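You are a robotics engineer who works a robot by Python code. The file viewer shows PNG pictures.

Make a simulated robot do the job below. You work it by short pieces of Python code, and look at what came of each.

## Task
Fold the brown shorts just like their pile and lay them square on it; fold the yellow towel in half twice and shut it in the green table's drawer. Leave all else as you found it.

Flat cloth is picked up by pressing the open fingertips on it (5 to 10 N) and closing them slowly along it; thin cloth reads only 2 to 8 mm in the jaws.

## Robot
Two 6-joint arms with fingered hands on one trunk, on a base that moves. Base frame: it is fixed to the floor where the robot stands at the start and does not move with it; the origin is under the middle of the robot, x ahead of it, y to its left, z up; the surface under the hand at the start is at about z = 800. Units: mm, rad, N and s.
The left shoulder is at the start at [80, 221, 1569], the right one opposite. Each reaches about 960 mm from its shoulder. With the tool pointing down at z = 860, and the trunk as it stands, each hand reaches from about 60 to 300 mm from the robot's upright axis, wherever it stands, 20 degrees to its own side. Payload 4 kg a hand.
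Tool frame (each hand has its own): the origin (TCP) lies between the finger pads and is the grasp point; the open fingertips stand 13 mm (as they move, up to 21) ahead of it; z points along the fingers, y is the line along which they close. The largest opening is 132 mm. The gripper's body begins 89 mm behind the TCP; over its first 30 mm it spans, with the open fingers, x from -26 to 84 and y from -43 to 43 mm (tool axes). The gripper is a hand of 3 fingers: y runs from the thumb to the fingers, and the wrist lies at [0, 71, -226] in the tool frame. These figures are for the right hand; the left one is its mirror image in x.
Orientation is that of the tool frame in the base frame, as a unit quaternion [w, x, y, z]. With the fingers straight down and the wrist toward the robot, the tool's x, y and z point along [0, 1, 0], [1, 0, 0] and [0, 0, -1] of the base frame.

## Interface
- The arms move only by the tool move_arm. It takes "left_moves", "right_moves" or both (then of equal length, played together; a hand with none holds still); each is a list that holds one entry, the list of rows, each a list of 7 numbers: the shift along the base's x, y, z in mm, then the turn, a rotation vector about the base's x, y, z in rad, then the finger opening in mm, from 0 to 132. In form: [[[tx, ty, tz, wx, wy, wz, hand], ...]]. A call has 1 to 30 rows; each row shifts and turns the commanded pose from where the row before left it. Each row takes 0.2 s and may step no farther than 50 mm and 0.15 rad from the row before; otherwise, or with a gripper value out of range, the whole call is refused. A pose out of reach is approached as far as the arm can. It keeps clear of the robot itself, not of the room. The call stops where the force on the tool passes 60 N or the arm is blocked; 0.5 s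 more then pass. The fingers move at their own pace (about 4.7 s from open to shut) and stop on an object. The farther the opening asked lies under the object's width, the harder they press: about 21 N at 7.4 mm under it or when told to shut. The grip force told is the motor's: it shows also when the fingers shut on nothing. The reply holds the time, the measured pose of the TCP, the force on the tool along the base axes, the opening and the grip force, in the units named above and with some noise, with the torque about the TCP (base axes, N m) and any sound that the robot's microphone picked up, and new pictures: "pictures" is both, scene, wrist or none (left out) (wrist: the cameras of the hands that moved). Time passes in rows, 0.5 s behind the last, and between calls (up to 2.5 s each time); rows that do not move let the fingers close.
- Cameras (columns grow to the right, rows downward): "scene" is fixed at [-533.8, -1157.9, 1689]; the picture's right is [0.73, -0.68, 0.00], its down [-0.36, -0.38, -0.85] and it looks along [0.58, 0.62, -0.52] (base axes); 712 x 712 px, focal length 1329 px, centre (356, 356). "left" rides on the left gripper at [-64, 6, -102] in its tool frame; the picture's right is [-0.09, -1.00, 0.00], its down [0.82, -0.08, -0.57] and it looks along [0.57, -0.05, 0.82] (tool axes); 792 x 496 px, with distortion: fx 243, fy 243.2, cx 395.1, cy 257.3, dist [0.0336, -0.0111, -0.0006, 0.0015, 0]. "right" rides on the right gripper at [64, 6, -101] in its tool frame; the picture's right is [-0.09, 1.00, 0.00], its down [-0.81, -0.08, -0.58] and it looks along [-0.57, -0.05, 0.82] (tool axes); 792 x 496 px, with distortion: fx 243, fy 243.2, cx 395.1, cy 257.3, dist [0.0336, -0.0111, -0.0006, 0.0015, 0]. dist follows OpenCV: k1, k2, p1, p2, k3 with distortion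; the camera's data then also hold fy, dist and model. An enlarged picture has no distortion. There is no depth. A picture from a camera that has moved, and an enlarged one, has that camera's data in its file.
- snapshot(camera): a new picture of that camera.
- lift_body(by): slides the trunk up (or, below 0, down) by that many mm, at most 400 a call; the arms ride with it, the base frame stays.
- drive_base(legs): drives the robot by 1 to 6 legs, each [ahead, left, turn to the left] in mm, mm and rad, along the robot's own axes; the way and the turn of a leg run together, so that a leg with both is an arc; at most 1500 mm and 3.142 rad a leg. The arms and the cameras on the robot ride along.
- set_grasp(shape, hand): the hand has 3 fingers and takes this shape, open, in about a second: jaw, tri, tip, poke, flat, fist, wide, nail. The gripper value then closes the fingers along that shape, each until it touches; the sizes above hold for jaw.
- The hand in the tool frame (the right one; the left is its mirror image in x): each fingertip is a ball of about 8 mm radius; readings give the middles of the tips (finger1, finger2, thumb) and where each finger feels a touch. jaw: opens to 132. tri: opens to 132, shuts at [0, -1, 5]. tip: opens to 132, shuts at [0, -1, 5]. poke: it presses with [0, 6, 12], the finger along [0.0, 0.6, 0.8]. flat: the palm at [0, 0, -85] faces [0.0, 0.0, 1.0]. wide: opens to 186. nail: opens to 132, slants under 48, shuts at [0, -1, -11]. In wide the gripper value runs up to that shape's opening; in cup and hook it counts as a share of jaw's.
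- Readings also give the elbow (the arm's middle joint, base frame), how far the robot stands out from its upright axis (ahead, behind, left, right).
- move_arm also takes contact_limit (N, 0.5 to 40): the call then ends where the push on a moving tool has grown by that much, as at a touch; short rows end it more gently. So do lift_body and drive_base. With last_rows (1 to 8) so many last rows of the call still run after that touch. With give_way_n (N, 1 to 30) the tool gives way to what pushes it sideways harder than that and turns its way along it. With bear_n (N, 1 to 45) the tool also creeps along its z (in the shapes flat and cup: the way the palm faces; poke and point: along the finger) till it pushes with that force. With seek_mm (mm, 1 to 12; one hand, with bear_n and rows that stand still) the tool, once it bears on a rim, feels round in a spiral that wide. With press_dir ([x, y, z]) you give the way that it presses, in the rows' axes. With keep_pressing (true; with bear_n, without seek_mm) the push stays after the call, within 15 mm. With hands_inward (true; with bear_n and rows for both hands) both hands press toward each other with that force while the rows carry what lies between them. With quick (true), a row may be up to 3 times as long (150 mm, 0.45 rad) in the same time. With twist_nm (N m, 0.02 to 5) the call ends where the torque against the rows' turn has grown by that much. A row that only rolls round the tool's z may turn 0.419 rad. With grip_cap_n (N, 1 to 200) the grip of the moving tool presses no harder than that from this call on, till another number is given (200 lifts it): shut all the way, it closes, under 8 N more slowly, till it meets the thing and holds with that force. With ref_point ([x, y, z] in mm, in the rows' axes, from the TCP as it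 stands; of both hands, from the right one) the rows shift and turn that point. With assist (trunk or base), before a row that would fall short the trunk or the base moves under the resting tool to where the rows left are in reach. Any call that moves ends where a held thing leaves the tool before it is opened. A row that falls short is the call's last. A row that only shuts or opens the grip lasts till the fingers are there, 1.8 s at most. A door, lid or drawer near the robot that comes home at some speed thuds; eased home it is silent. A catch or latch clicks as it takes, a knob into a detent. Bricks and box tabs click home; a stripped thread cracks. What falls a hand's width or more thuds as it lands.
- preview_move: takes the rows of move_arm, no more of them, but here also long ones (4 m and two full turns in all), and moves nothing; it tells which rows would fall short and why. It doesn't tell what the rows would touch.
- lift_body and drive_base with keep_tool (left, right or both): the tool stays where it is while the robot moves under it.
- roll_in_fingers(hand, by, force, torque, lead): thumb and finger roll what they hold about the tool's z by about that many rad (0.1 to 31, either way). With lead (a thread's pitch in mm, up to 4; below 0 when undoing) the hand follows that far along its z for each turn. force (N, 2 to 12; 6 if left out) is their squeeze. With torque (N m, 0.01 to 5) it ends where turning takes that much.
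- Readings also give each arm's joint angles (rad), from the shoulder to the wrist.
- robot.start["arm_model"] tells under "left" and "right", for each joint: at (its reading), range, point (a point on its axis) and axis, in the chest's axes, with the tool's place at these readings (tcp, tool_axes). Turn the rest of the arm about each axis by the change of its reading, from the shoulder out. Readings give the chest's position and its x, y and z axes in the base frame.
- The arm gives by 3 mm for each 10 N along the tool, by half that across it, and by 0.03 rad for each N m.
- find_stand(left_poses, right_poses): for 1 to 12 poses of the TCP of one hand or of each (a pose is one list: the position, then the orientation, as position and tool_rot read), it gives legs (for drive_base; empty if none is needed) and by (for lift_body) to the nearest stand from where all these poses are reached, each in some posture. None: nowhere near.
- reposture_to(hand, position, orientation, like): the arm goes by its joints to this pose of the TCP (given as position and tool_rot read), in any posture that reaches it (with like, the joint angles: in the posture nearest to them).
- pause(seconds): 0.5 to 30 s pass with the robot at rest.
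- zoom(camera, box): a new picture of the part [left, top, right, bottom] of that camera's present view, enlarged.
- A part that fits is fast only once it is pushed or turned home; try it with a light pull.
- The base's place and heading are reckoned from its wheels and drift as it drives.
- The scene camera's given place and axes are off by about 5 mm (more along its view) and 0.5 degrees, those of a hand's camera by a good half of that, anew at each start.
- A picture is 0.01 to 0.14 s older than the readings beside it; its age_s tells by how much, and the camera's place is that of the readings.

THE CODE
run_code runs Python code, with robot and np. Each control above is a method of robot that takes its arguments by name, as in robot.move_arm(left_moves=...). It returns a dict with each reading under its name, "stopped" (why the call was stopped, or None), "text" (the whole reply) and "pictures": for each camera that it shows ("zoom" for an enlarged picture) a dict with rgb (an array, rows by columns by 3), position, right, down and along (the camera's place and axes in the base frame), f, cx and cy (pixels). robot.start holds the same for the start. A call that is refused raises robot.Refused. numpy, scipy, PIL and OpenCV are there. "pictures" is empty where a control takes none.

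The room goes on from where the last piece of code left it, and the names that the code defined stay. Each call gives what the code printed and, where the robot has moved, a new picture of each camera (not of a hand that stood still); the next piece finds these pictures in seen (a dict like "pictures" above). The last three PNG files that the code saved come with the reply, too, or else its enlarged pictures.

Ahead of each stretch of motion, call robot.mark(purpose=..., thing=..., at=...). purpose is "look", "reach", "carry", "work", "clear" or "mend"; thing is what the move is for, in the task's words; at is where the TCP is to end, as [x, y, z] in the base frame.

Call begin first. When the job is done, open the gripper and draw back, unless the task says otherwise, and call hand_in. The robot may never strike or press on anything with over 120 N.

Request:
begin()

```text
The code runs in /workdir/runs/start0.
t: 0.0
left_position: [414.8, -28.8, 899.6]
left_tool_rot: [-0.001, 0.707, 0.707, 0.0]
left_ft_force: [0.0, 0.0, 0.0]
left_ft_torque: [0.0, 0.0, 0.0]
left_width: 131.8
left_grip_force: 0.1
left_shape: jaw
left_fingertips: [[-11.3, 73.8, 5.6], [12.0, 73.6, 5.2], [0.0, -74.6, 4.1]]
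left_joint angles: [-0.552, 0.288, 0.0, 1.119, 0.379, -1.997, 0.604]
left_elbow: [200.9, 146.0, 1220.0]
right_position: [347.4, -485.6, 899.0]
right_tool_rot: [-0.001, 0.707, 0.707, 0.0]
right_ft_force: [0.0, 0.0, 0.0]
right_ft_torque: [0.0, 0.0, 0.0]
right_width: 131.8
right_grip_force: 0.0
right_shape: jaw
right_fingertips: [[12.0, 74.8, 5.2], [-10.9, 73.9, 5.0], [-0.2, -74.2, 4.2]]
right_joint angles: [0.665, 0.145, 0.0, 1.311, -0.45, -1.997, -0.738]
right_elbow: [152.0, -278.0, 1203.0]
trunk travel left (down, up): [-821.0, 19.0]
robot x, y, heading: [-0.2, -2.4, -0.0]
stands out: [550.0, 290.0, 320.0, 540.0]
chest position: [3.2, -1.9, 1568.5]
chest axes: [[1.0, 0.0, -0.002], [0.0, 1.0, 0.0012], [0.002, -0.0012, 1.0]]
at 0 s; pictures: scene, right, left
```

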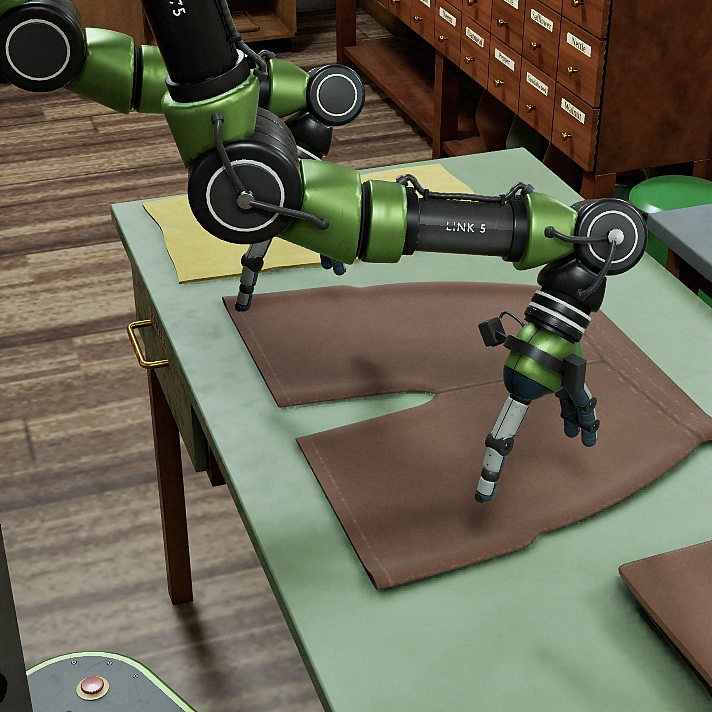

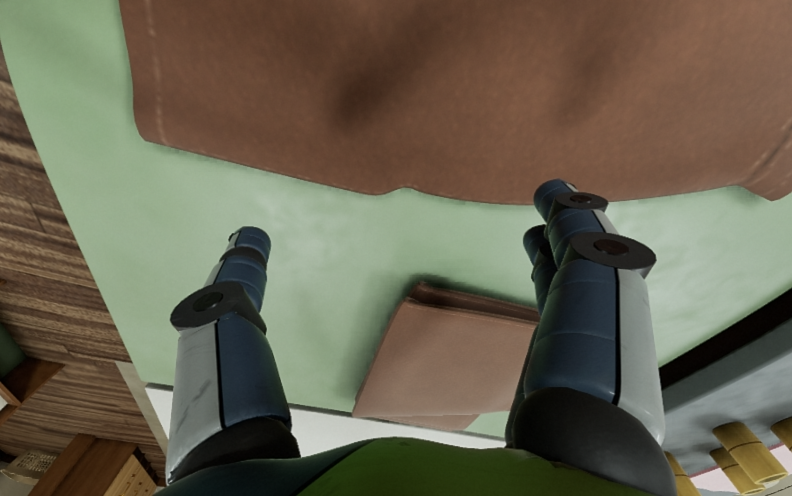

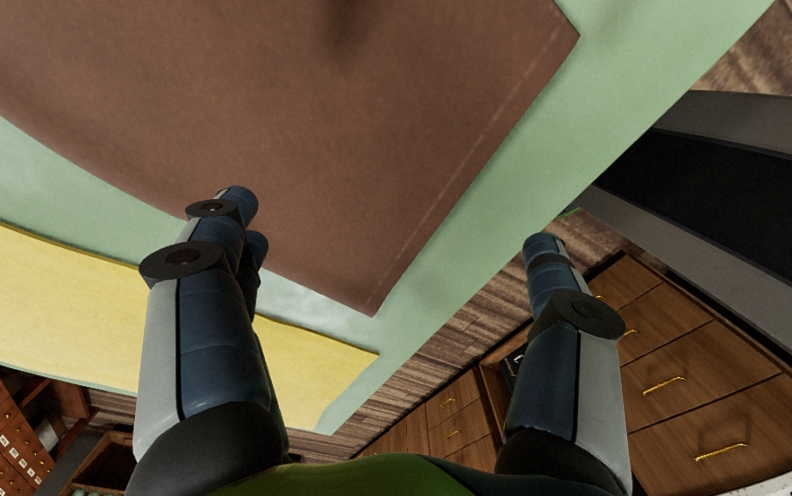

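```python
import numpy as np, cv2, json
from PIL import Image
s=robot.start
for k,v in s.items():
    if k not in('pictures','text'): print(k,v)
for k,p in s['pictures'].items():
    print(k,{a:(b if a!='rgb' else b.shape) for a,b in p.items()})
```

```text
stopped None
t 0.0
left_position [414.8, -28.8, 899.6]
left_tool_rot [-0.001, 0.707, 0.707, 0.0]
left_ft_force [0.0, 0.0, 0.0]
left_ft_torque [0.0, 0.0, 0.0]
left_width 131.8
left_grip_force 0.1
left_shape jaw
left_fingertips [[-11.3, 73.8, 5.6], [12.0, 73.6, 5.2], [0.0, -74.6, 4.1]]
left_joint angles [-0.552, 0.288, 0.0, 1.119, 0.379, -1.997, 0.604]
left_elbow [200.9, 146.0, 1220.0]
right_position [347.4, -485.6, 899.0]
right_tool_rot [-0.001, 0.707, 0.707, 0.0]
right_ft_force [0.0, 0.0, 0.0]
right_ft_torque [0.0, 0.0, 0.0]
right_width 131.8
right_grip_force 0.0
right_shape jaw
right_fingertips [[12.0, 74.8, 5.2], [-10.9, 73.9, 5.0], [-0.2, -74.2, 4.2]]
right_joint angles [0.665, 0.145, 0.0, 1.311, -0.45, -1.997, -0.738]
right_elbow [152.0, -278.0, 1203.0]
trunk travel left (down, up) [-821.0, 19.0]
robot x, y, heading [-0.2, -2.4, -0.0]
stands out [550.0, 290.0, 320.0, 540.0]
chest position [3.2, -1.9, 1568.5]
chest axes [[1.0, 0.0, -0.002], [0.0, 1.0, 0.0012], [0.002, -0.0012, 1.0]]
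arm_model {'left': {'at': [-0.55205, 0.28728, 0.0, 1.11893, 0.37891, -1.99718, 0.60423], 'range': [[-1.8675, 1.8675], [-1.15192, 2.16421], [0.0, 0.0], [0.03491, 2.56563], [-2.86234, 2.86234], [-2.00713, 2.00713], [-3.00197, 3.00197]], 'point': [[76.6, 222.8, 103.6], [76.8, 222.7, 0.0], [104.2, 205.8, -107.8], [199.0, 147.4, -348.5], [285.8, 94.0, -403.6], [481.2, -26.4, -441.2], [436.3, -26.4, -494.9]], 'axis': [[-0.002, 0.0012, 1.0], [-0.5245, -0.8514, -0.0001], [0.0, 0.0, 0.0], [-0.5245, -0.8514, -0.0001], [-0.8403, 0.5176, 0.1615], [-0.4364, -0.8224, 0.365], [0.6404, 0.0011, 0.768]], 'slides': [False, False, False, False, False, False, False], 'tcp': [411.2, -26.7, -667.0], 'tool_axes': [[0.0001, 1.0, -0.0014], [1.0, -0.0001, 0.0031], [0.0031, -0.0014, -1.0]]}, 'right': {'at': [0.66532, 0.14539, 0.0, 1.31022, -0.45047, -1.99735, -0.73862], 'range': [[-1.8675, 1.8675], [-1.15192, 2.16421], [0.0, 0.0], [0.03491, 2.56563], [-2.86234, 2.86234], [-2.00713, 2.00713], [-3.00197, 3.00197]], 'point': [[76.6, -218.9, 104.2], [76.8, -219.0, 0.6], [89.9, -229.2, -110.7], [149.8, -276.1, -364.8], [232.0, -340.6, -414.8], [413.8, -483.2, -441.0], [369.0, -483.3, -494.8]], 'axis': [[0.002, -0.0012, -1.0], [-0.6174, -0.7867, -0.0003], [0.0, 0.0, 0.0], [-0.6174, -0.7867, -0.0003], [0.7817, -0.6134, -0.1127], [-0.5173, -0.7386, 0.4323], [-0.6406, -0.0008, -0.7679]], 'slides': [False, False, False, False, False, False, False], 'tcp': [343.8, -483.5, -666.9], 'tool_axes': [[0.0003, 1.0, -0.0013], [1.0, -0.0003, 0.0029], [0.0029, -0.0013, -1.0]]}}
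scene {'position': array([ -533.8, -1157.9,  1689. ]), 'right': array([ 0.7307, -0.6827,  0.    ]), 'down': array([-0.3579, -0.383 , -0.8516]), 'along': array([ 0.5814,  0.6222, -0.5242]), 'f': 1328.6, 'cx': 356.0, 'cy': 356.0, 'age_s': 0.077, 'rgb': (712, 712, 3)}
right {'position': array([ 353.4, -420.3, 1000.3]), 'right': array([ 9.956e-01, -9.390e-02, -1.000e-04]), 'down': array([-0.0768, -0.8152,  0.574 ]), 'along': array([-0.054 , -0.5714, -0.8188]), 'f': 243.0, 'cx': 395.1, 'cy': 257.3, 'fy': 243.2, 'dist': array([ 0.0336, -0.0111, -0.0006,  0.0015,  0.    ]), 'model': 'radial', 'age_s': 0.052, 'rgb': (496, 792, 3)}
left {'position': array([ 420.6,  -92.7, 1000.5]), 'right': array([-9.958e-01, -9.150e-02, -5.000e-04]), 'down': array([-0.0751,  0.8139,  0.5761]), 'along': array([-0.0523,  0.5737, -0.8174]), 'f': 243.0, 'cx': 395.1, 'cy': 257.3, 'fy': 243.2, 'dist': array([ 0.0336, -0.0111, -0.0006,  0.0015,  0.    ]), 'model': 'radial', 'age_s': 0.054, 'rgb': (496, 792, 3)}
at 0 s; pictures: none, as the robot has not moved
```

```python
from scipy.spatial.transform import Rotation as Rot
def ray(p,u,v):
    if 'dist' in p and p.get('dist') is not None:
        K=np.array([[p['f'],0,p['cx']],[0,p.get('fy',p['f']),p['cy']],[0,0,1]])
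        xy=cv2.undistortPointsIter(np.array([[[u,v]]],float),K,np.array(p['dist']),None,None,(3,100,1e-9))[0,0]
    else:
        xy=[(u-p['cx'])/p['f'],(v-p['cy'])/p['f']]
    d=np.array(p['along'])+xy[0]*np.array(p['right'])+xy[1]*np.array(p['down'])
    return d/np.linalg.norm(d)
def px2(p,u,v,z=800):
    d=ray(p,u,v);o=np.array(p['position']);return o+d*(z-o[2])/d[2]
def proj(p,P):
    P=np.asarray(P,float)-np.array(p['position'])
    X=P@np.array(p['right']);Y=P@np.array(p['down']);Z=P@np.array(p['along'])
    Zs=np.where(Z>1e-3,Z,1e-3)
    x=X/Zs;y=Y/Zs
    bad=Z<=1e-3
    if 'dist' in p and p.get('dist') is not None:
        k1,k2,p1,p2,k3=p['dist'];r2=x*x+y*y
        bad=bad|(r2>4.2)
        f=1+k1*r2+k2*r2**2+k3*r2**3
        x,y=x*f+2*p1*x*y+p2*(r2+2*x*x),y*f+p1*(r2+2*y*y)+2*p2*x*y
    u=p['f']*x+p['cx'];v=p.get('fy',p['f'])*y+p['cy']
    return np.stack([np.where(bad,-1e4,u),np.where(bad,-1e4,v)],-1)
def tri(obs):
    A=np.zeros((3,3));b=np.zeros(3)
    for p,u,v in obs:
        d=ray(p,u,v);M=np.eye(3)-np.outer(d,d);A+=M;b+=M@np.array(p['position'])
    P=np.linalg.solve(A,b)
    return P,[np.linalg.norm(np.cross(P-p['position'],ray(p,u,v))) for p,u,v in obs]
def ortho(p,xr=(0,1000),yr=(-1200,600),z=800,sc=0.6,grid=100):
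    # image: up = +x, left = +y
    H=int((xr[1]-xr[0])*sc);W=int((yr[1]-yr[0])*sc)
    X=xr[1]-np.arange(H)/sc;Y=yr[1]-np.arange(W)/sc
    XX,YY=np.meshgrid(X,Y,indexing='ij')
    uv=proj(p,np.stack([XX,YY,np.full_like(XX,z)],-1)).astype(np.float32)
    im=cv2.remap(np.ascontiguousarray(p['rgb']),uv[...,0],uv[...,1],cv2.INTER_CUBIC)
    if grid:
        ov=im.copy()
        for x in range(int(np.ceil(xr[0]/grid))*grid,int(xr[1])+1,grid):
            r=int(round((xr[1]-x)*sc));cv2.line(ov,(0,r),(W,r),(255,255,255),1);cv2.putText(im,str(x),(2,r-2),0,0.4,(0,255,255),1);cv2.putText(ov,str(x),(2,r-2),0,0.4,(0,255,255),1)
        for y in range(int(np.ceil(yr[0]/grid))*grid,int(yr[1])+1,grid):
            c=int(round((yr[1]-y)*sc));cv2.line(ov,(c,0),(c,H),(255,255,255),1);cv2.putText(im,str(y),(c+2,12),0,0.4,(0,255,255),1);cv2.putText(ov,str(y),(c+2,12),0,0.4,(0,255,255),1)
        im=cv2.addWeighted(im,0.75,ov,0.25,0)
    return im
def save(im,n): Image.fromarray(im).save(n)
S0=robot.start['pictures']
for k in S0: save(ortho(S0[k],xr=(0,1100),yr=(-1200,700),sc=0.7),f'o_{k}.png')
```

```text
at 0 s; pictures: o_scene.png, o_right.png, o_left.png
```

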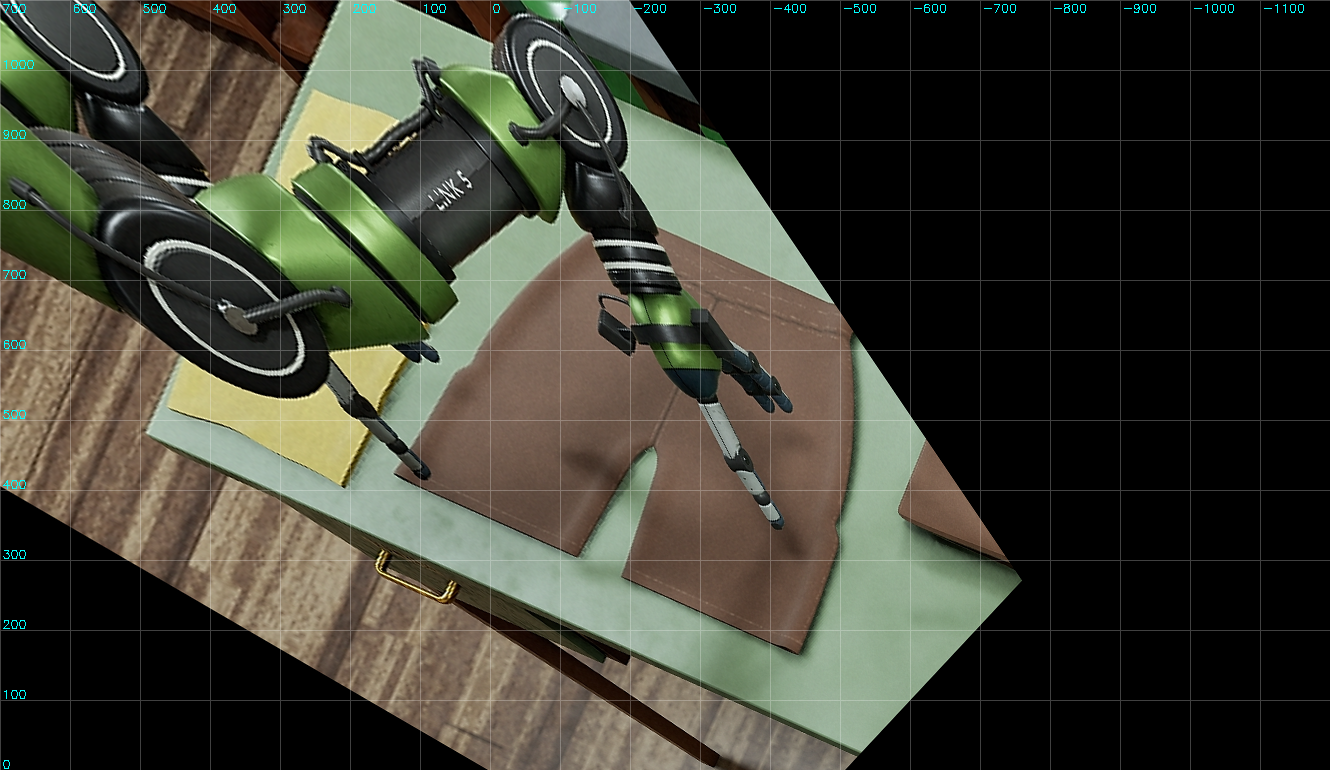

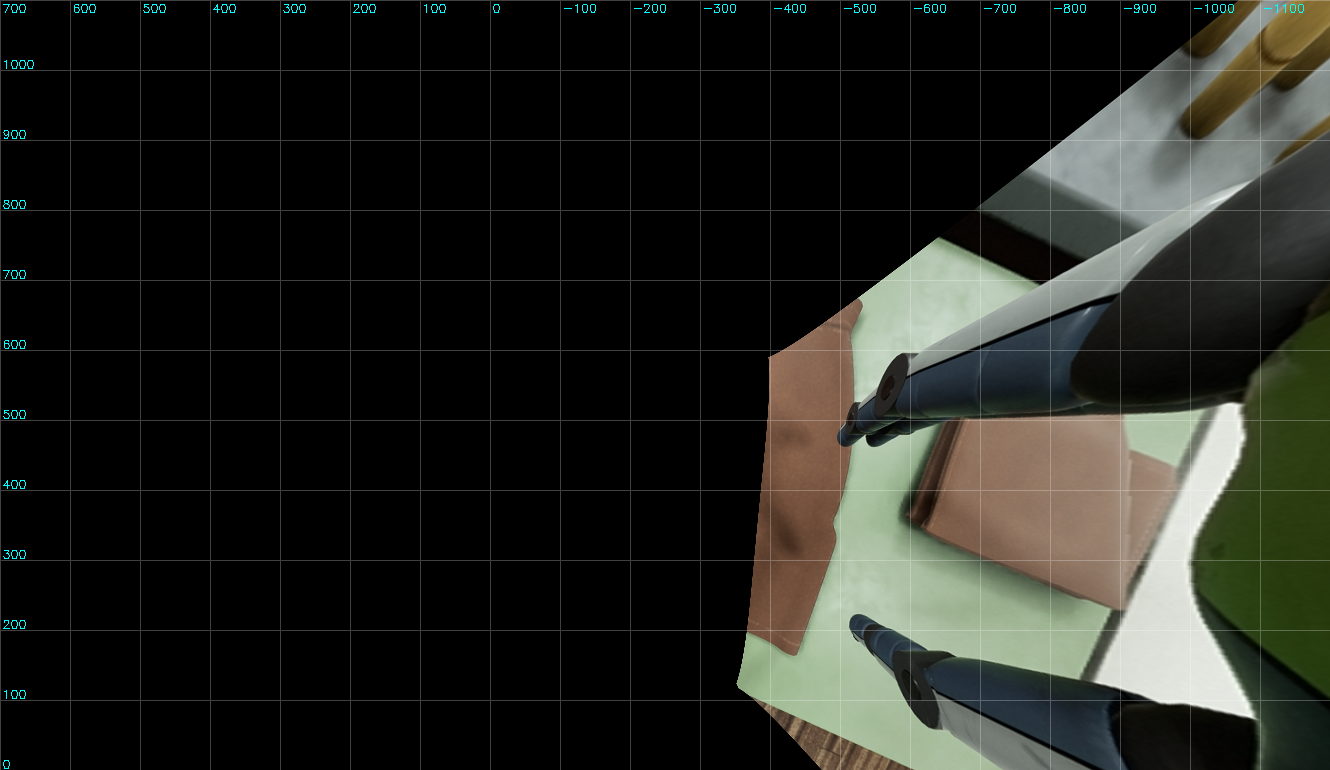

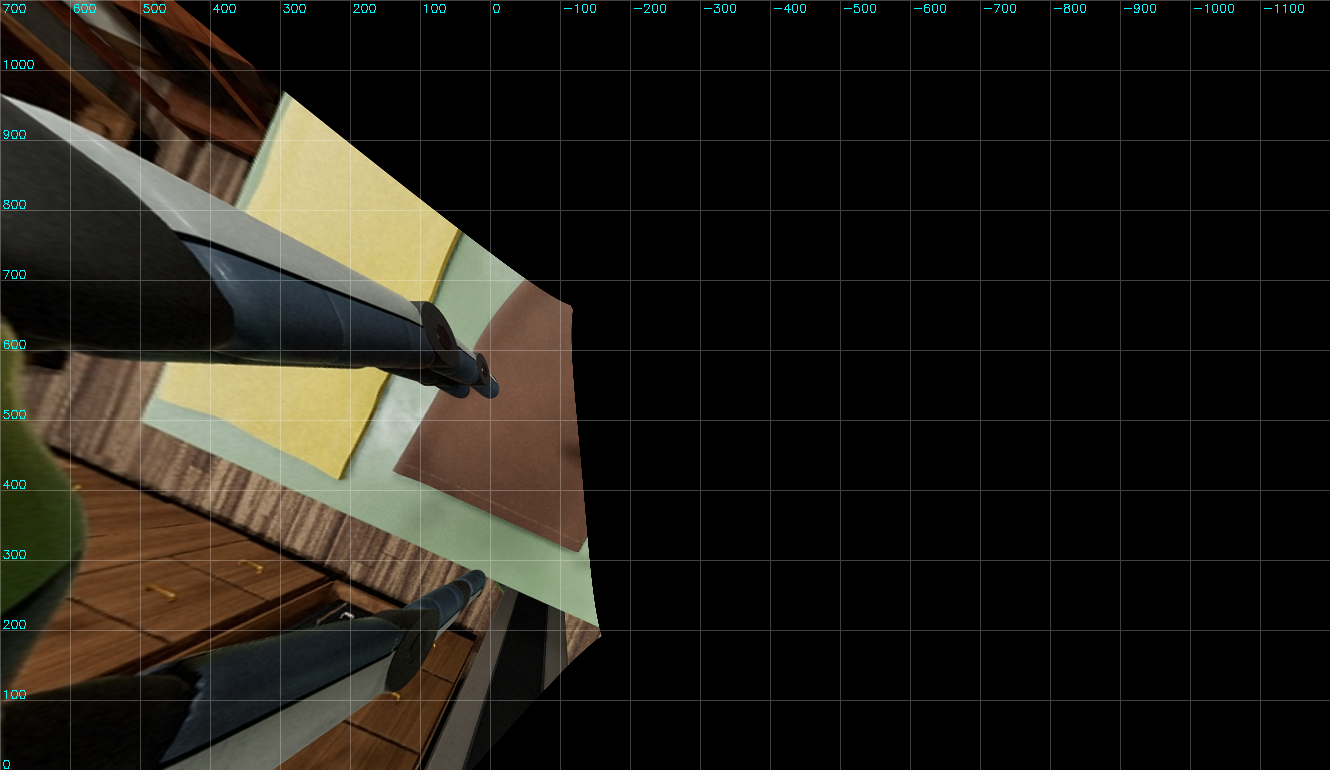

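```python
z1=robot.zoom(camera='right',box=[340,250,560,450])['pictures']['zoom']
z2=robot.zoom(camera='scene',box=[572,530,712,712])['pictures']['zoom']
z3=robot.zoom(camera='right',box=[390,265,470,325])['pictures']['zoom']
print({a:(b if a!='rgb' else b.shape) for a,b in z1.items()})
```

```text
{'position': array([ 353.4, -420.3, 1000.3]), 'right': array([ 9.956e-01, -9.390e-02, -1.000e-04]), 'down': array([-0.0768, -0.8152,  0.574 ]), 'along': array([-0.054 , -0.5714, -0.8188]), 'f': 614.9, 'cx': 260.1, 'cy': 18.3, 'age_s': 0.052, 'rgb': (498, 792, 3)}
at 0 s; pictures: 002_zoom.png, 003_zoom.png, 004_zoom.png
```

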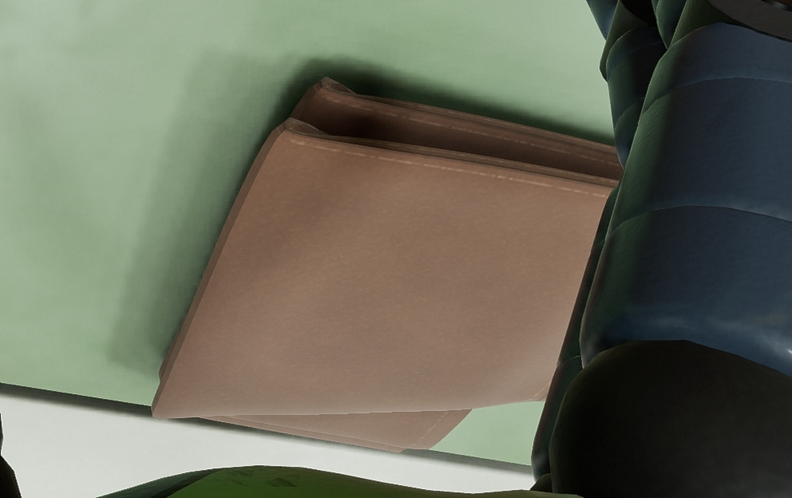

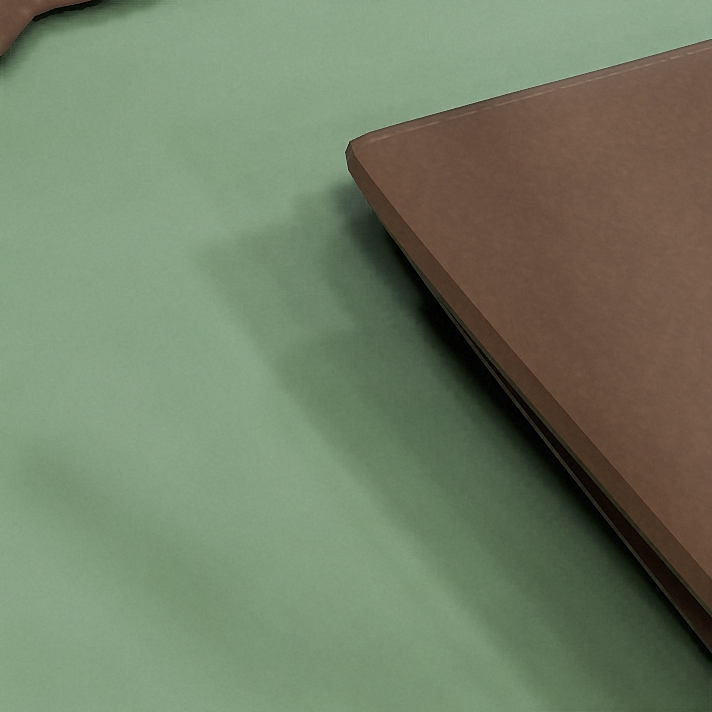

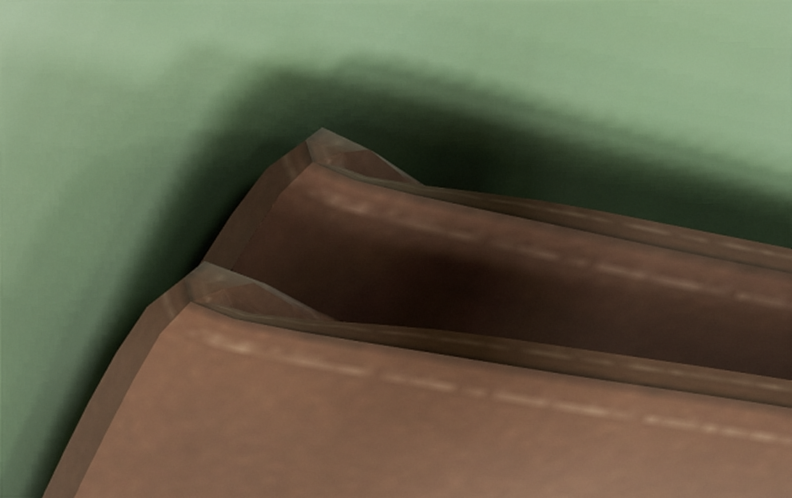

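```python
sc_=S0['scene']
a=px2(sc_,111,204);b=px2(sc_,325,711);c=px2(sc_,522,147)
print(a,b,c, np.degrees(np.arctan2(*(a-b)[:2])), np.degrees(np.arctan2((c-a)[1],(c-a)[0])))
TH=np.radians(-24.3)
U=np.array([np.cos(TH),np.sin(TH),0]);V=np.array([-np.sin(TH),np.cos(TH),0]);Zv=np.array([0,0,1.])
MT=np.stack([U,V,Zv],1)
def T2B(p): return MT@np.asarray(p,float)
def B2T(p): return MT.T@np.asarray(p,float)
def orthoT(p,ur=(100,1000),vr=(-900,750),z=800,sc=0.8,grid=100):
    H=int((ur[1]-ur[0])*sc);W=int((vr[1]-vr[0])*sc)
    X=ur[1]-np.arange(H)/sc;Y=vr[1]-np.arange(W)/sc
    XX,YY=np.meshgrid(X,Y,indexing='ij')
    uv=proj(p,np.stack([XX,YY,np.full_like(XX,z)],-1)@MT.T).astype(np.float32)
    im=cv2.remap(np.ascontiguousarray(p['rgb']),uv[...,0],uv[...,1],cv2.INTER_CUBIC)
    if grid:
        ov=im.copy()
        for x in range(int(np.ceil(ur[0]/grid))*grid,int(ur[1])+1,grid):
            r=int(round((ur[1]-x)*sc));cv2.line(ov,(0,r),(W,r),(255,255,255),1);cv2.putText(im,str(x),(2,r-2),0,0.4,(0,255,255),1);cv2.putText(ov,str(x),(2,r-2),0,0.4,(0,255,255),1)
        for y in range(int(np.ceil(vr[0]/grid))*grid,int(vr[1])+1,grid):
            c=int(round((vr[1]-y)*sc));cv2.line(ov,(c,0),(c,H),(255,255,255),1);cv2.putText(im,str(y),(c+2,12),0,0.4,(0,255,255),1);cv2.putText(ov,str(y),(c+2,12),0,0.4,(0,255,255),1)
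        im=cv2.addWeighted(im,0.75,ov,0.25,0)
    return im
save(orthoT(S0['scene']),'o_scene.png')
save(orthoT(S0['right']),'o_right.png')
save(orthoT(S0['left']),'o_left.png')
```

```text
[481.91330705 491.71376865 800.        ] [  20.49921728 -524.28285877  800.        ] [1126.93368514  202.47251669  800.        ] 24.425137480892147 -24.152508003109133
at 0 s; pictures: o_scene.png, o_right.png, o_left.png
```

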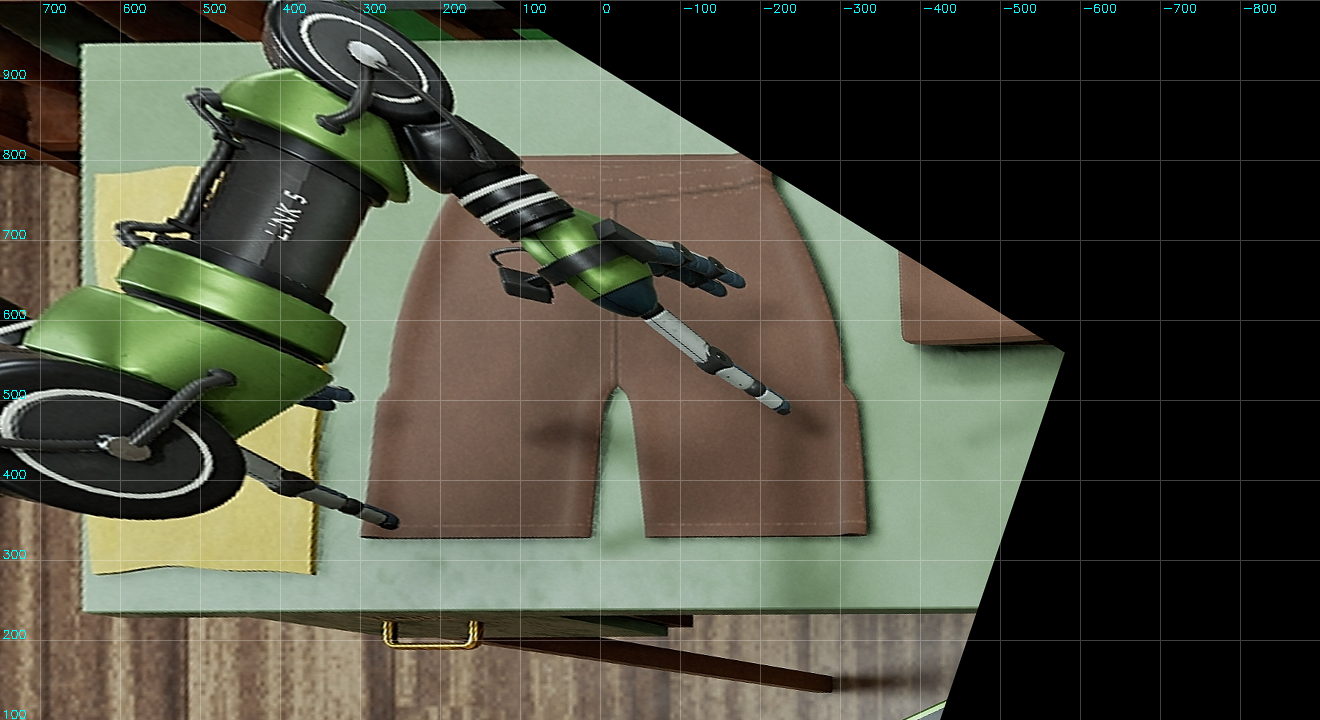

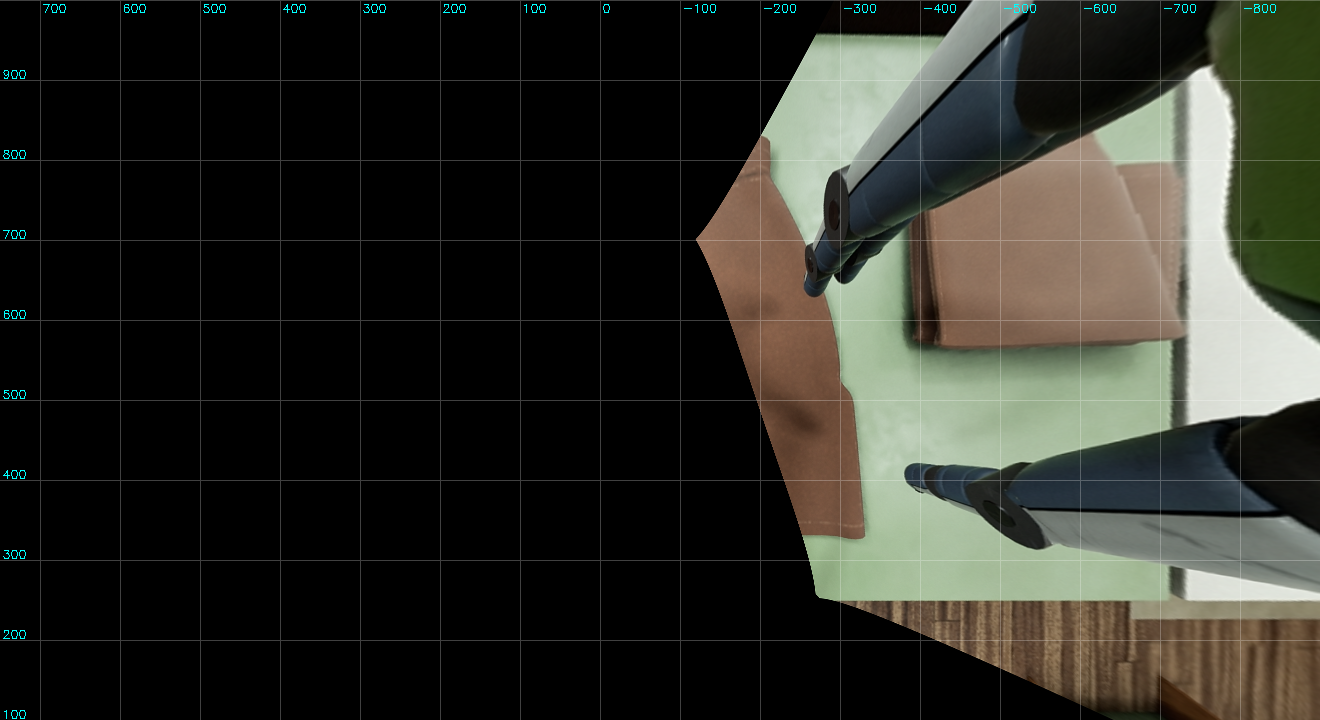

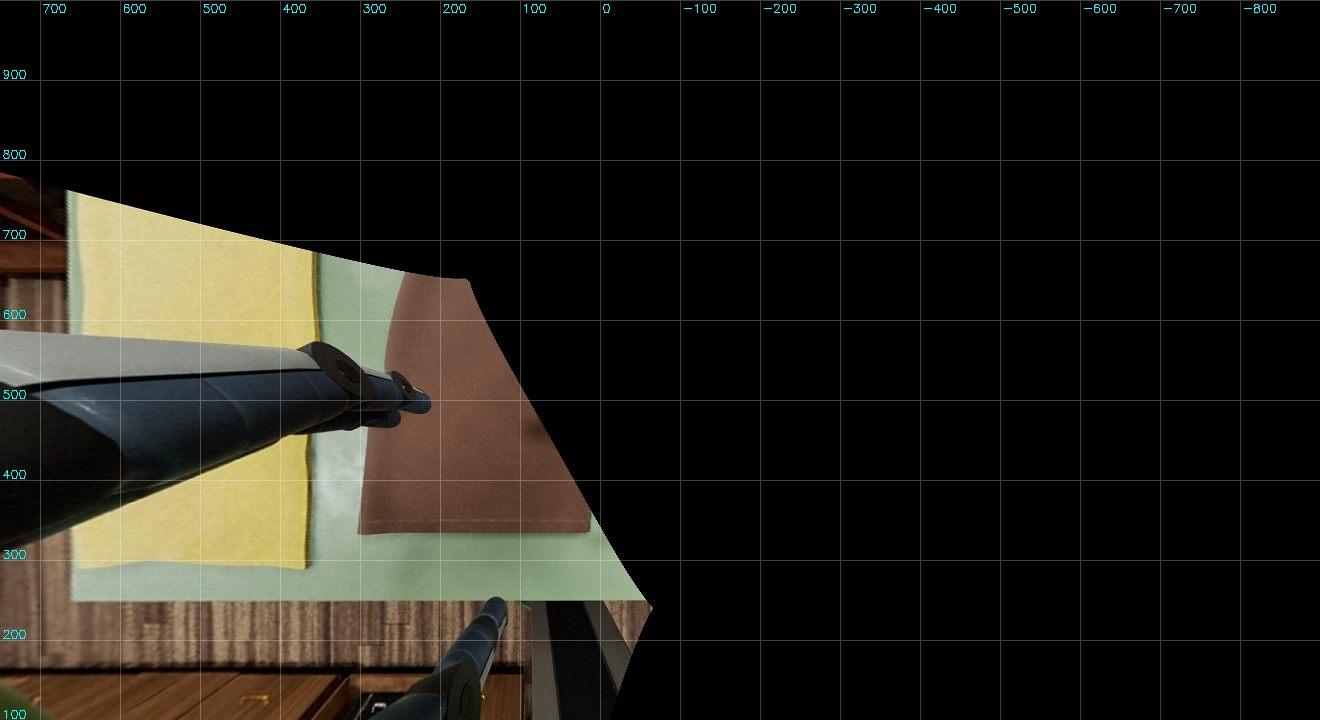

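```python
z4=robot.zoom(camera='right',box=[420,360,540,440])['pictures']['zoom']
z5=robot.zoom(camera='scene',box=[400,260,712,480])['pictures']['zoom']
z6=robot.zoom(camera='scene',box=[60,240,320,500])['pictures']['zoom']
```

```text
at 0 s; pictures: 005_zoom.png, 006_zoom.png, 007_zoom.png
```

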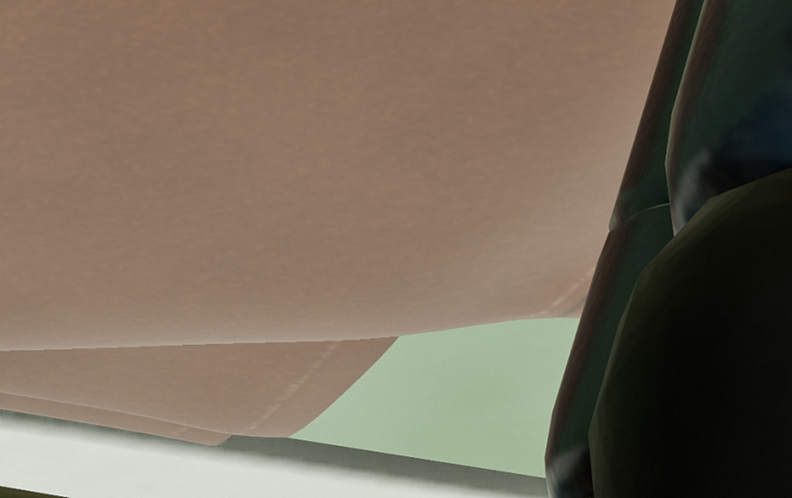

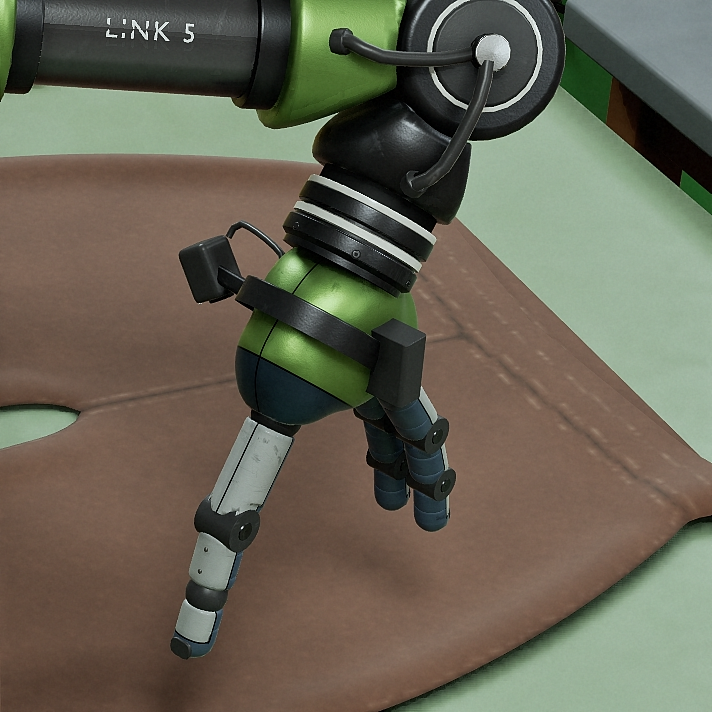

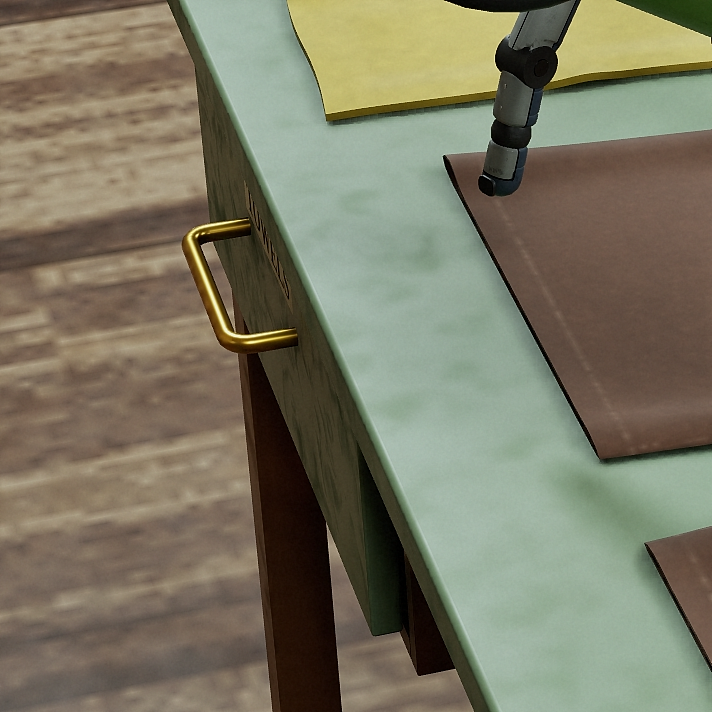

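```python
from scipy.optimize import least_squares
AM=robot.start['arm_model']
JI=[0,1,3,4,5,6]
def rod(a,t):
    K=np.array([[0,-a[2],a[1]],[a[2],0,-a[0]],[-a[1],a[0],0]]);return np.eye(3)+np.sin(t)*K+(1-np.cos(t))*K@K
MD={}
for h in AM:
    m=AM[h];ax=np.array(m['axis'],float);n=np.linalg.norm(ax,axis=1);n[n==0]=1
    R0=np.array(m['tool_axes']).T;u_,_,vt=np.linalg.svd(R0)
    MD[h]=dict(at=np.array(m['at']),ax=ax/n[:,None],pt=np.array(m['point']),tcp=np.array(m['tcp']),R0=u_@vt,rg=np.array(m['range']))
def fk(h,q):
    m=MD[h];R=np.eye(3);t=np.zeros(3);pts={};axs={}
    for i in JI:
        pts[i]=R@m['pt'][i]+t;axs[i]=R@m['ax'][i]
        Ri=rod(m['ax'][i],q[i]-m['at'][i]);ti=m['pt'][i]-Ri@m['pt'][i]
        t=R@ti+t;R=R@Ri
    return R@m['tcp']+t,R@m['R0'],pts,axs
def ik(h,P,Rt,q0,it=60):
    m=MD[h];q=np.array(q0,float).copy()
    for _ in range(it):
        p,R,pts,axs=fk(h,q)
        e=np.r_[(P-p)/300,Rot.from_matrix(Rt@R.T).as_rotvec()]
        if np.linalg.norm(e)<2e-4:break
        J=np.array([np.r_[np.cross(axs[i],p-pts[i])/300,axs[i]] for i in JI]).T
        dq=J.T@np.linalg.solve(J@J.T+1e-3*np.eye(6),e)
        mx=np.abs(dq).max()
        if mx>0.4:dq*=0.4/mx
        q[JI]+=dq;q=np.clip(q,m['rg'][:,0],m['rg'][:,1])
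    return q,np.linalg.norm(e)
def margin(h,q):
    rg=MD[h]['rg'];return np.minimum(q-rg[:,0],rg[:,1]-q)[JI].min()
def Rz(a): return rod(np.array([0,0,1.]),a)
def toolR(yaw,tilt=0,tdir=0):
    # in table frame: tool y points along yaw (deg from u towards v); wrist leaned by tilt (deg) towards azimuth tdir
    y=np.array([np.cos(np.radians(yaw)),np.sin(np.radians(yaw)),0]);z=np.array([0,0,-1.]);x=np.cross(y,z)
    R=np.stack([x,y,z],1)
    d=np.array([np.cos(np.radians(tdir)),np.sin(np.radians(tdir)),0])
    return rod(np.cross([0,0,1.],d),np.radians(tilt))@R
def toChest(st,P,R):
    # st=(u,v,heading deg in table frame, chest z)
    Rc=Rz(np.radians(st[2]));o=np.array([st[0],st[1],st[3]])+Rc@np.array([3.4,0.5,0])
    return Rc.T@(np.asarray(P,float)-o),Rc.T@R,Rc,o
def ikT(h,st,P,R,q0):
    Pc,Rr,Rc,o=toChest(st,P,R);q,e=ik(h,Pc,Rr,q0)
    _,_,pts,_=fk(h,q)
    return q,e,{i:Rc@pts[i]+o for i in pts}
for h in MD:
    p,R,pts,ax=fk(h,MD[h]['at']);print(h,np.linalg.norm(pts[3]-pts[1]),np.linalg.norm(pts[5]-pts[3]),R.T@(pts[5]-p),R.T@ax[6])
np.set_printoptions(precision=2,suppress=True,linewidth=160)
print(B2T(robot.start['left_position']),B2T(robot.start['right_position']))
# zero pose
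for h in MD:
    q=np.zeros(7);p,R,pts,ax=fk(h,q);print(p,R,pts,ax)
```

```text
left 376.9020827748236 344.14614628090783 [-8.93160833e-03  7.06996257e+01 -2.25582120e+02] [ 9.03562955e-05  6.42797782e-01 -7.66035902e-01]
right 376.9702508156314 344.082620892134 [ 2.75613370e-02  7.06547638e+01 -2.25696264e+02] [ 4.54495972e-06 -6.42811421e-01  7.66024462e-01]
[389.9  144.45 899.6 ] [ 516.45 -299.62  899.  ]
[ 169.59  221.59 -935.08] [[ 0.    0.76  0.64]
 [ 1.    0.   -0.  ]
 [-0.    0.64 -0.76]] {0: array([ 76.6, 222.8, 103.6]), 1: array([ 76.79, 222.69,  -0.  ]), 3: array([ 115.57,  222.22, -374.9 ]), 4: array([  77.88,  222.15, -484.45]), 5: array([  78.3 ,  221.88, -717.02]), 6: array([  78.33,  221.81, -787.02])} {0: array([-0.,  0.,  1.]), 1: array([-0., -1.,  0.]), 3: array([-0., -1.,  0.]), 4: array([-0.,  0.,  1.]), 5: array([-0., -1.,  0.]), 6: array([-0.,  0.,  1.])}
[ 169.61 -220.03 -934.57] [[ 0.    0.76  0.64]
 [ 1.    0.   -0.  ]
 [-0.    0.64 -0.76]] {0: array([  76.6, -218.9,  104.2]), 1: array([  76.79, -219.01,    0.6 ]), 3: array([ 115.43, -219.42, -374.38]), 4: array([  77.74, -219.55, -483.91]), 5: array([  78.21, -219.79, -716.45]), 6: array([  78.43, -219.86, -786.46])} {0: array([ 0., -0., -1.]), 1: array([-0., -1.,  0.]), 3: array([-0., -1.,  0.]), 4: array([ 0., -0., -1.]), 5: array([-0., -1.,  0.]), 6: array([ 0., -0., -1.])}
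at 0 s; pictures: none, as the robot has not moved
```

```python
def ik_best(h,st,P,R,seeds=None):
    best=None
    sg=1
    if seeds is None:
        seeds=[np.array([0,0,0,1.3,a,-1.3,b]) for a in(-0.8,0.8) for b in (-2,0,2)]
    for s_ in seeds:
        q,e,pts=ikT(h,st,P,R,s_)
        if e<2e-3:
            mg=margin(h,q)
            if best is None or mg>best[1]:best=(q,mg,pts)
    return best
for cz in (1500,1400,1300,1200):
  print('chest',cz)
  for d in (300,450,600,700,780,850):
    row=''
    for yaw in range(-180,180,30):
        b=ik_best('left',(0,0,0,cz),[d,221,805],toolR(yaw),seeds=[np.array([0,0,0,1.3,0,-1.3,b]) for b in (-2,0,2)])
        row+=' %4d:%s'%(yaw,'  -  ' if b is None else '%.2f '%b[1])
        if yaw==90 and b is not None: el=b[2][3]
    print(d,row,el)
```

```text
chest 1500
300  -180:  -   -150:0.62  -120:0.70   -90:0.39   -60:0.13   -30:  -      0:  -     30:  -     60:0.14    90:0.40   120:0.70   150:0.62  [ -12.49  193.27 1135.9 ]
450  -180:  -   -150:0.73  -120:0.78   -90:0.44   -60:0.18   -30:0.01     0:  -     30:0.01    60:0.18    90:0.45   120:0.78   150:0.72  [ 124.95  230.95 1125.85]
600  -180:  -   -150:0.74  -120:0.87   -90:0.61   -60:  -    -30:  -      0:  -     30:  -     60:  -     90:0.62   120:0.88   150:0.73  [ 300.58  252.03 1195.62]
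700  -180:  -   -150:  -   -120:  -    -90:  -    -60:  -    -30:  -      0:  -     30:  -     60:  -     90:  -    120:  -    150:  -   [ 300.58  252.03 1195.62]
780  -180:  -   -150:  -   -120:  -    -90:  -    -60:  -    -30:  -      0:  -     30:  -     60:  -     90:  -    120:  -    150:  -   [ 300.58  252.03 1195.62]
850  -180:  -   -150:  -   -120:  -    -90:  -    -60:  -    -30:  -      0:  -     30:  -     60:  -     90:  -    120:  -    150:  -   [ 300.58  252.03 1195.62]
chest 1400
300  -180:  -   -150:0.40  -120:0.45   -90:0.17   -60:  -    -30:  -      0:  -     30:  -     60:  -     90:0.18   120:0.44   150:0.40  [ -28.11  188.45 1040.66]
450  -180:  -   -150:0.57  -120:0.55   -90:0.21   -60:  -    -30:  -      0:  -     30:  -     60:  -     90:0.22   120:0.55   150:0.56  [ 111.8   228.47 1024.46]
600  -180:  -   -150:0.56  -120:0.65   -90:0.35   -60:0.11   -30:  -      0:  -     30:  -     60:0.11    90:0.36   120:0.65   150:0.55  [ 261.16  246.69 1070.22]
700  -180:  -   -150:0.62  -120:0.72   -90:  -    -60:  -    -30:  -      0:  -     30:  -     60:  -     90:  -    120:0.73   150:0.61  [ 261.16  246.69 1070.22]
780  -180:  -   -150:  -   -120:  -    -90:  -    -60:  -    -30:  -      0:  -     30:  -     60:  -     90:  -    120:  -    150:  -   [ 261.16  246.69 1070.22]
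850  -180:  -   -150:  -   -120:  -    -90:  -    -60:  -    -30:  -      0:  -     30:  -     60:  -     90:  -    120:  -    150:  -   [ 261.16  246.69 1070.22]
chest 1300
300  -180:  -   -150:0.11  -120:0.17   -90:  -    -60:  -    -30:  -      0:  -     30:  -     60:  -     90:  -    120:0.16   150:0.11  [ 261.16  246.69 1070.22]
450  -180:  -   -150:0.42  -120:0.31   -90:  -    -60:  -    -30:  -      0:  -     30:  -     60:  -     90:0.00   120:0.32   150:0.42  [127.71 231.42 926.2 ]
600  -180:  -   -150:0.44  -120:0.42   -90:0.13   -60:  -    -30:  -      0:  -     30:  -     60:  -     90:0.14   120:0.42   150:0.43  [263.93 247.01 971.78]
700  -180:  -   -150:0.48  -120:0.57   -90:0.32   -60:0.14   -30:  -      0:  -     30:  -     60:0.14    90:0.32   120:0.57   150:0.47  [ 358.42  253.69 1047.59]
780  -180:  -   -150:0.57  -120:0.29   -90:  -    -60:  -    -30:  -      0:  -     30:  -     60:  -     90:  -    120:0.31   150:0.56  [ 358.42  253.69 1047.59]
850  -180:  -   -150:  -   -120:  -    -90:  -    -60:  -    -30:  -      0:  -     30:  -     60:  -     90:  -    120:  -    150:  -   [ 358.42  253.69 1047.59]
chest 1200
300  -180:  -   -150:  -   -120:  -    -90:  -    -60:  -    -30:  -      0:  -     30:  -     60:  -     90:  -    120:  -    150:  -   [ 358.42  253.69 1047.59]
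450  -180:  -   -150:0.24  -120:0.07   -90:  -    -60:  -    -30:  -      0:  -     30:  -     60:  -     90:  -    120:0.07   150:0.23  [ 358.42  253.69 1047.59]
600  -180:  -   -150:0.34  -120:0.21   -90:  -    -60:  -    -30:  -      0:  -     30:  -     60:  -     90:  -    120:0.21   150:0.33  [ 358.42  253.69 1047.59]
700  -180:  -   -150:0.38  -120:0.36   -90:0.11   -60:  -    -30:  -      0:  -     30:  -     60:  -     90:0.12   120:0.37   150:0.38  [366.07 254.48 956.39]
780  -180:  -   -150:0.45  -120:0.56   -90:  -    -60:  -    -30:  -      0:  -     30:  -     60:  -     90:  -    120:0.57   150:0.44  [366.07 254.48 956.39]
850  -180:  -   -150:  -   -120:  -    -90:  -    -60:  -    -30:  -      0:  -     30:  -     60:  -     90:  -    120:  -    150:  -   [366.07 254.48 956.39]
at 0 s; pictures: none, as the robot has not moved
```

```python
L=S0['left']
for nm,p,pts in [('scene col edge',sc_,[(1,527),(29,710)]),('left col a',L,[(690,91),(791,96)]),('left col b',L,[(600,186),(791,290)]),('left col c',L,[(575,203),(791,362)]),('left col d',L,[(655,128),(791,158)])]:
    for u,v in pts:
        d=ray(p,u,v);print(nm,'az',np.degrees(np.arctan2(d[1],d[0])).round(1),'x at y=0,-100,100',[round(p['position'][0]+d[0]/d[1]*(y-p['position'][1])) for y in (0,-100,100)],'y at x=0,-100,100',[round(p['position'][1]+d[1]/d[0]*(x-p['position'][0])) for x in (0,-100,100)],d)
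for z in (200,250,300,350): print(z,px2(sc_,92,686,z),px2(sc_,100,652,z),px2(sc_,195,710,z))
z7=robot.zoom(camera='left',box=[520,40,792,400])['pictures']['zoom']
z8=robot.zoom(camera='scene',box=[0,480,240,712])['pictures']['zoom']
```

```text
scene col edge az 65.8 x at y=0,-100,100 [-12, -57, 33] y at x=0,-100,100 [28, -194, 250] [ 0.33  0.72 -0.61]
scene col edge az 66.0 x at y=0,-100,100 [-19, -63, 26] y at x=0,-100,100 [42, -183, 267] [ 0.29  0.65 -0.71]
left col a az -176.4 x at y=0,-100,100 [1889, 305, 3472] y at x=0,-100,100 [-119, -126, -113] [-0.7  -0.04 -0.71]
left col a az -176.1 x at y=0,-100,100 [1781, 313, 3249] y at x=0,-100,100 [-121, -128, -115] [-0.8  -0.05 -0.6 ]
left col b az 162.7 x at y=0,-100,100 [123, 444, -198] y at x=0,-100,100 [38, 69, 7] [-0.64  0.2  -0.74]
left col b az 162.0 x at y=0,-100,100 [135, 443, -173] y at x=0,-100,100 [44, 76, 11] [-0.87  0.28 -0.39]
left col c az 156.6 x at y=0,-100,100 [207, 437, -24] y at x=0,-100,100 [90, 133, 46] [-0.6   0.26 -0.75]
left col c az 155.3 x at y=0,-100,100 [219, 436, 2] y at x=0,-100,100 [101, 147, 55] [-0.87  0.4  -0.3 ]
left col d az 176.8 x at y=0,-100,100 [-1230, 551, -3010] y at x=0,-100,100 [-69, -63, -75] [-0.68  0.04 -0.73]
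left col d az 176.4 x at y=0,-100,100 [-1067, 538, -2672] y at x=0,-100,100 [-66, -60, -73] [-0.84  0.05 -0.54]
200 [169.11 183.37 200.  ] [218.84 236.18 200.  ] [254.19  37.26 200.  ]
250 [145.5  138.33 250.  ] [193.57 189.37 250.  ] [227.73  -2.87 250.  ]
300 [121.9   93.29 300.  ] [168.3  142.55 300.  ] [201.27 -43.01 300.  ]
350 [ 98.3   48.25 350.  ] [143.02  95.74 350.  ] [174.81 -83.14 350.  ]
at 0 s; pictures: 008_zoom.png, 009_zoom.png
```

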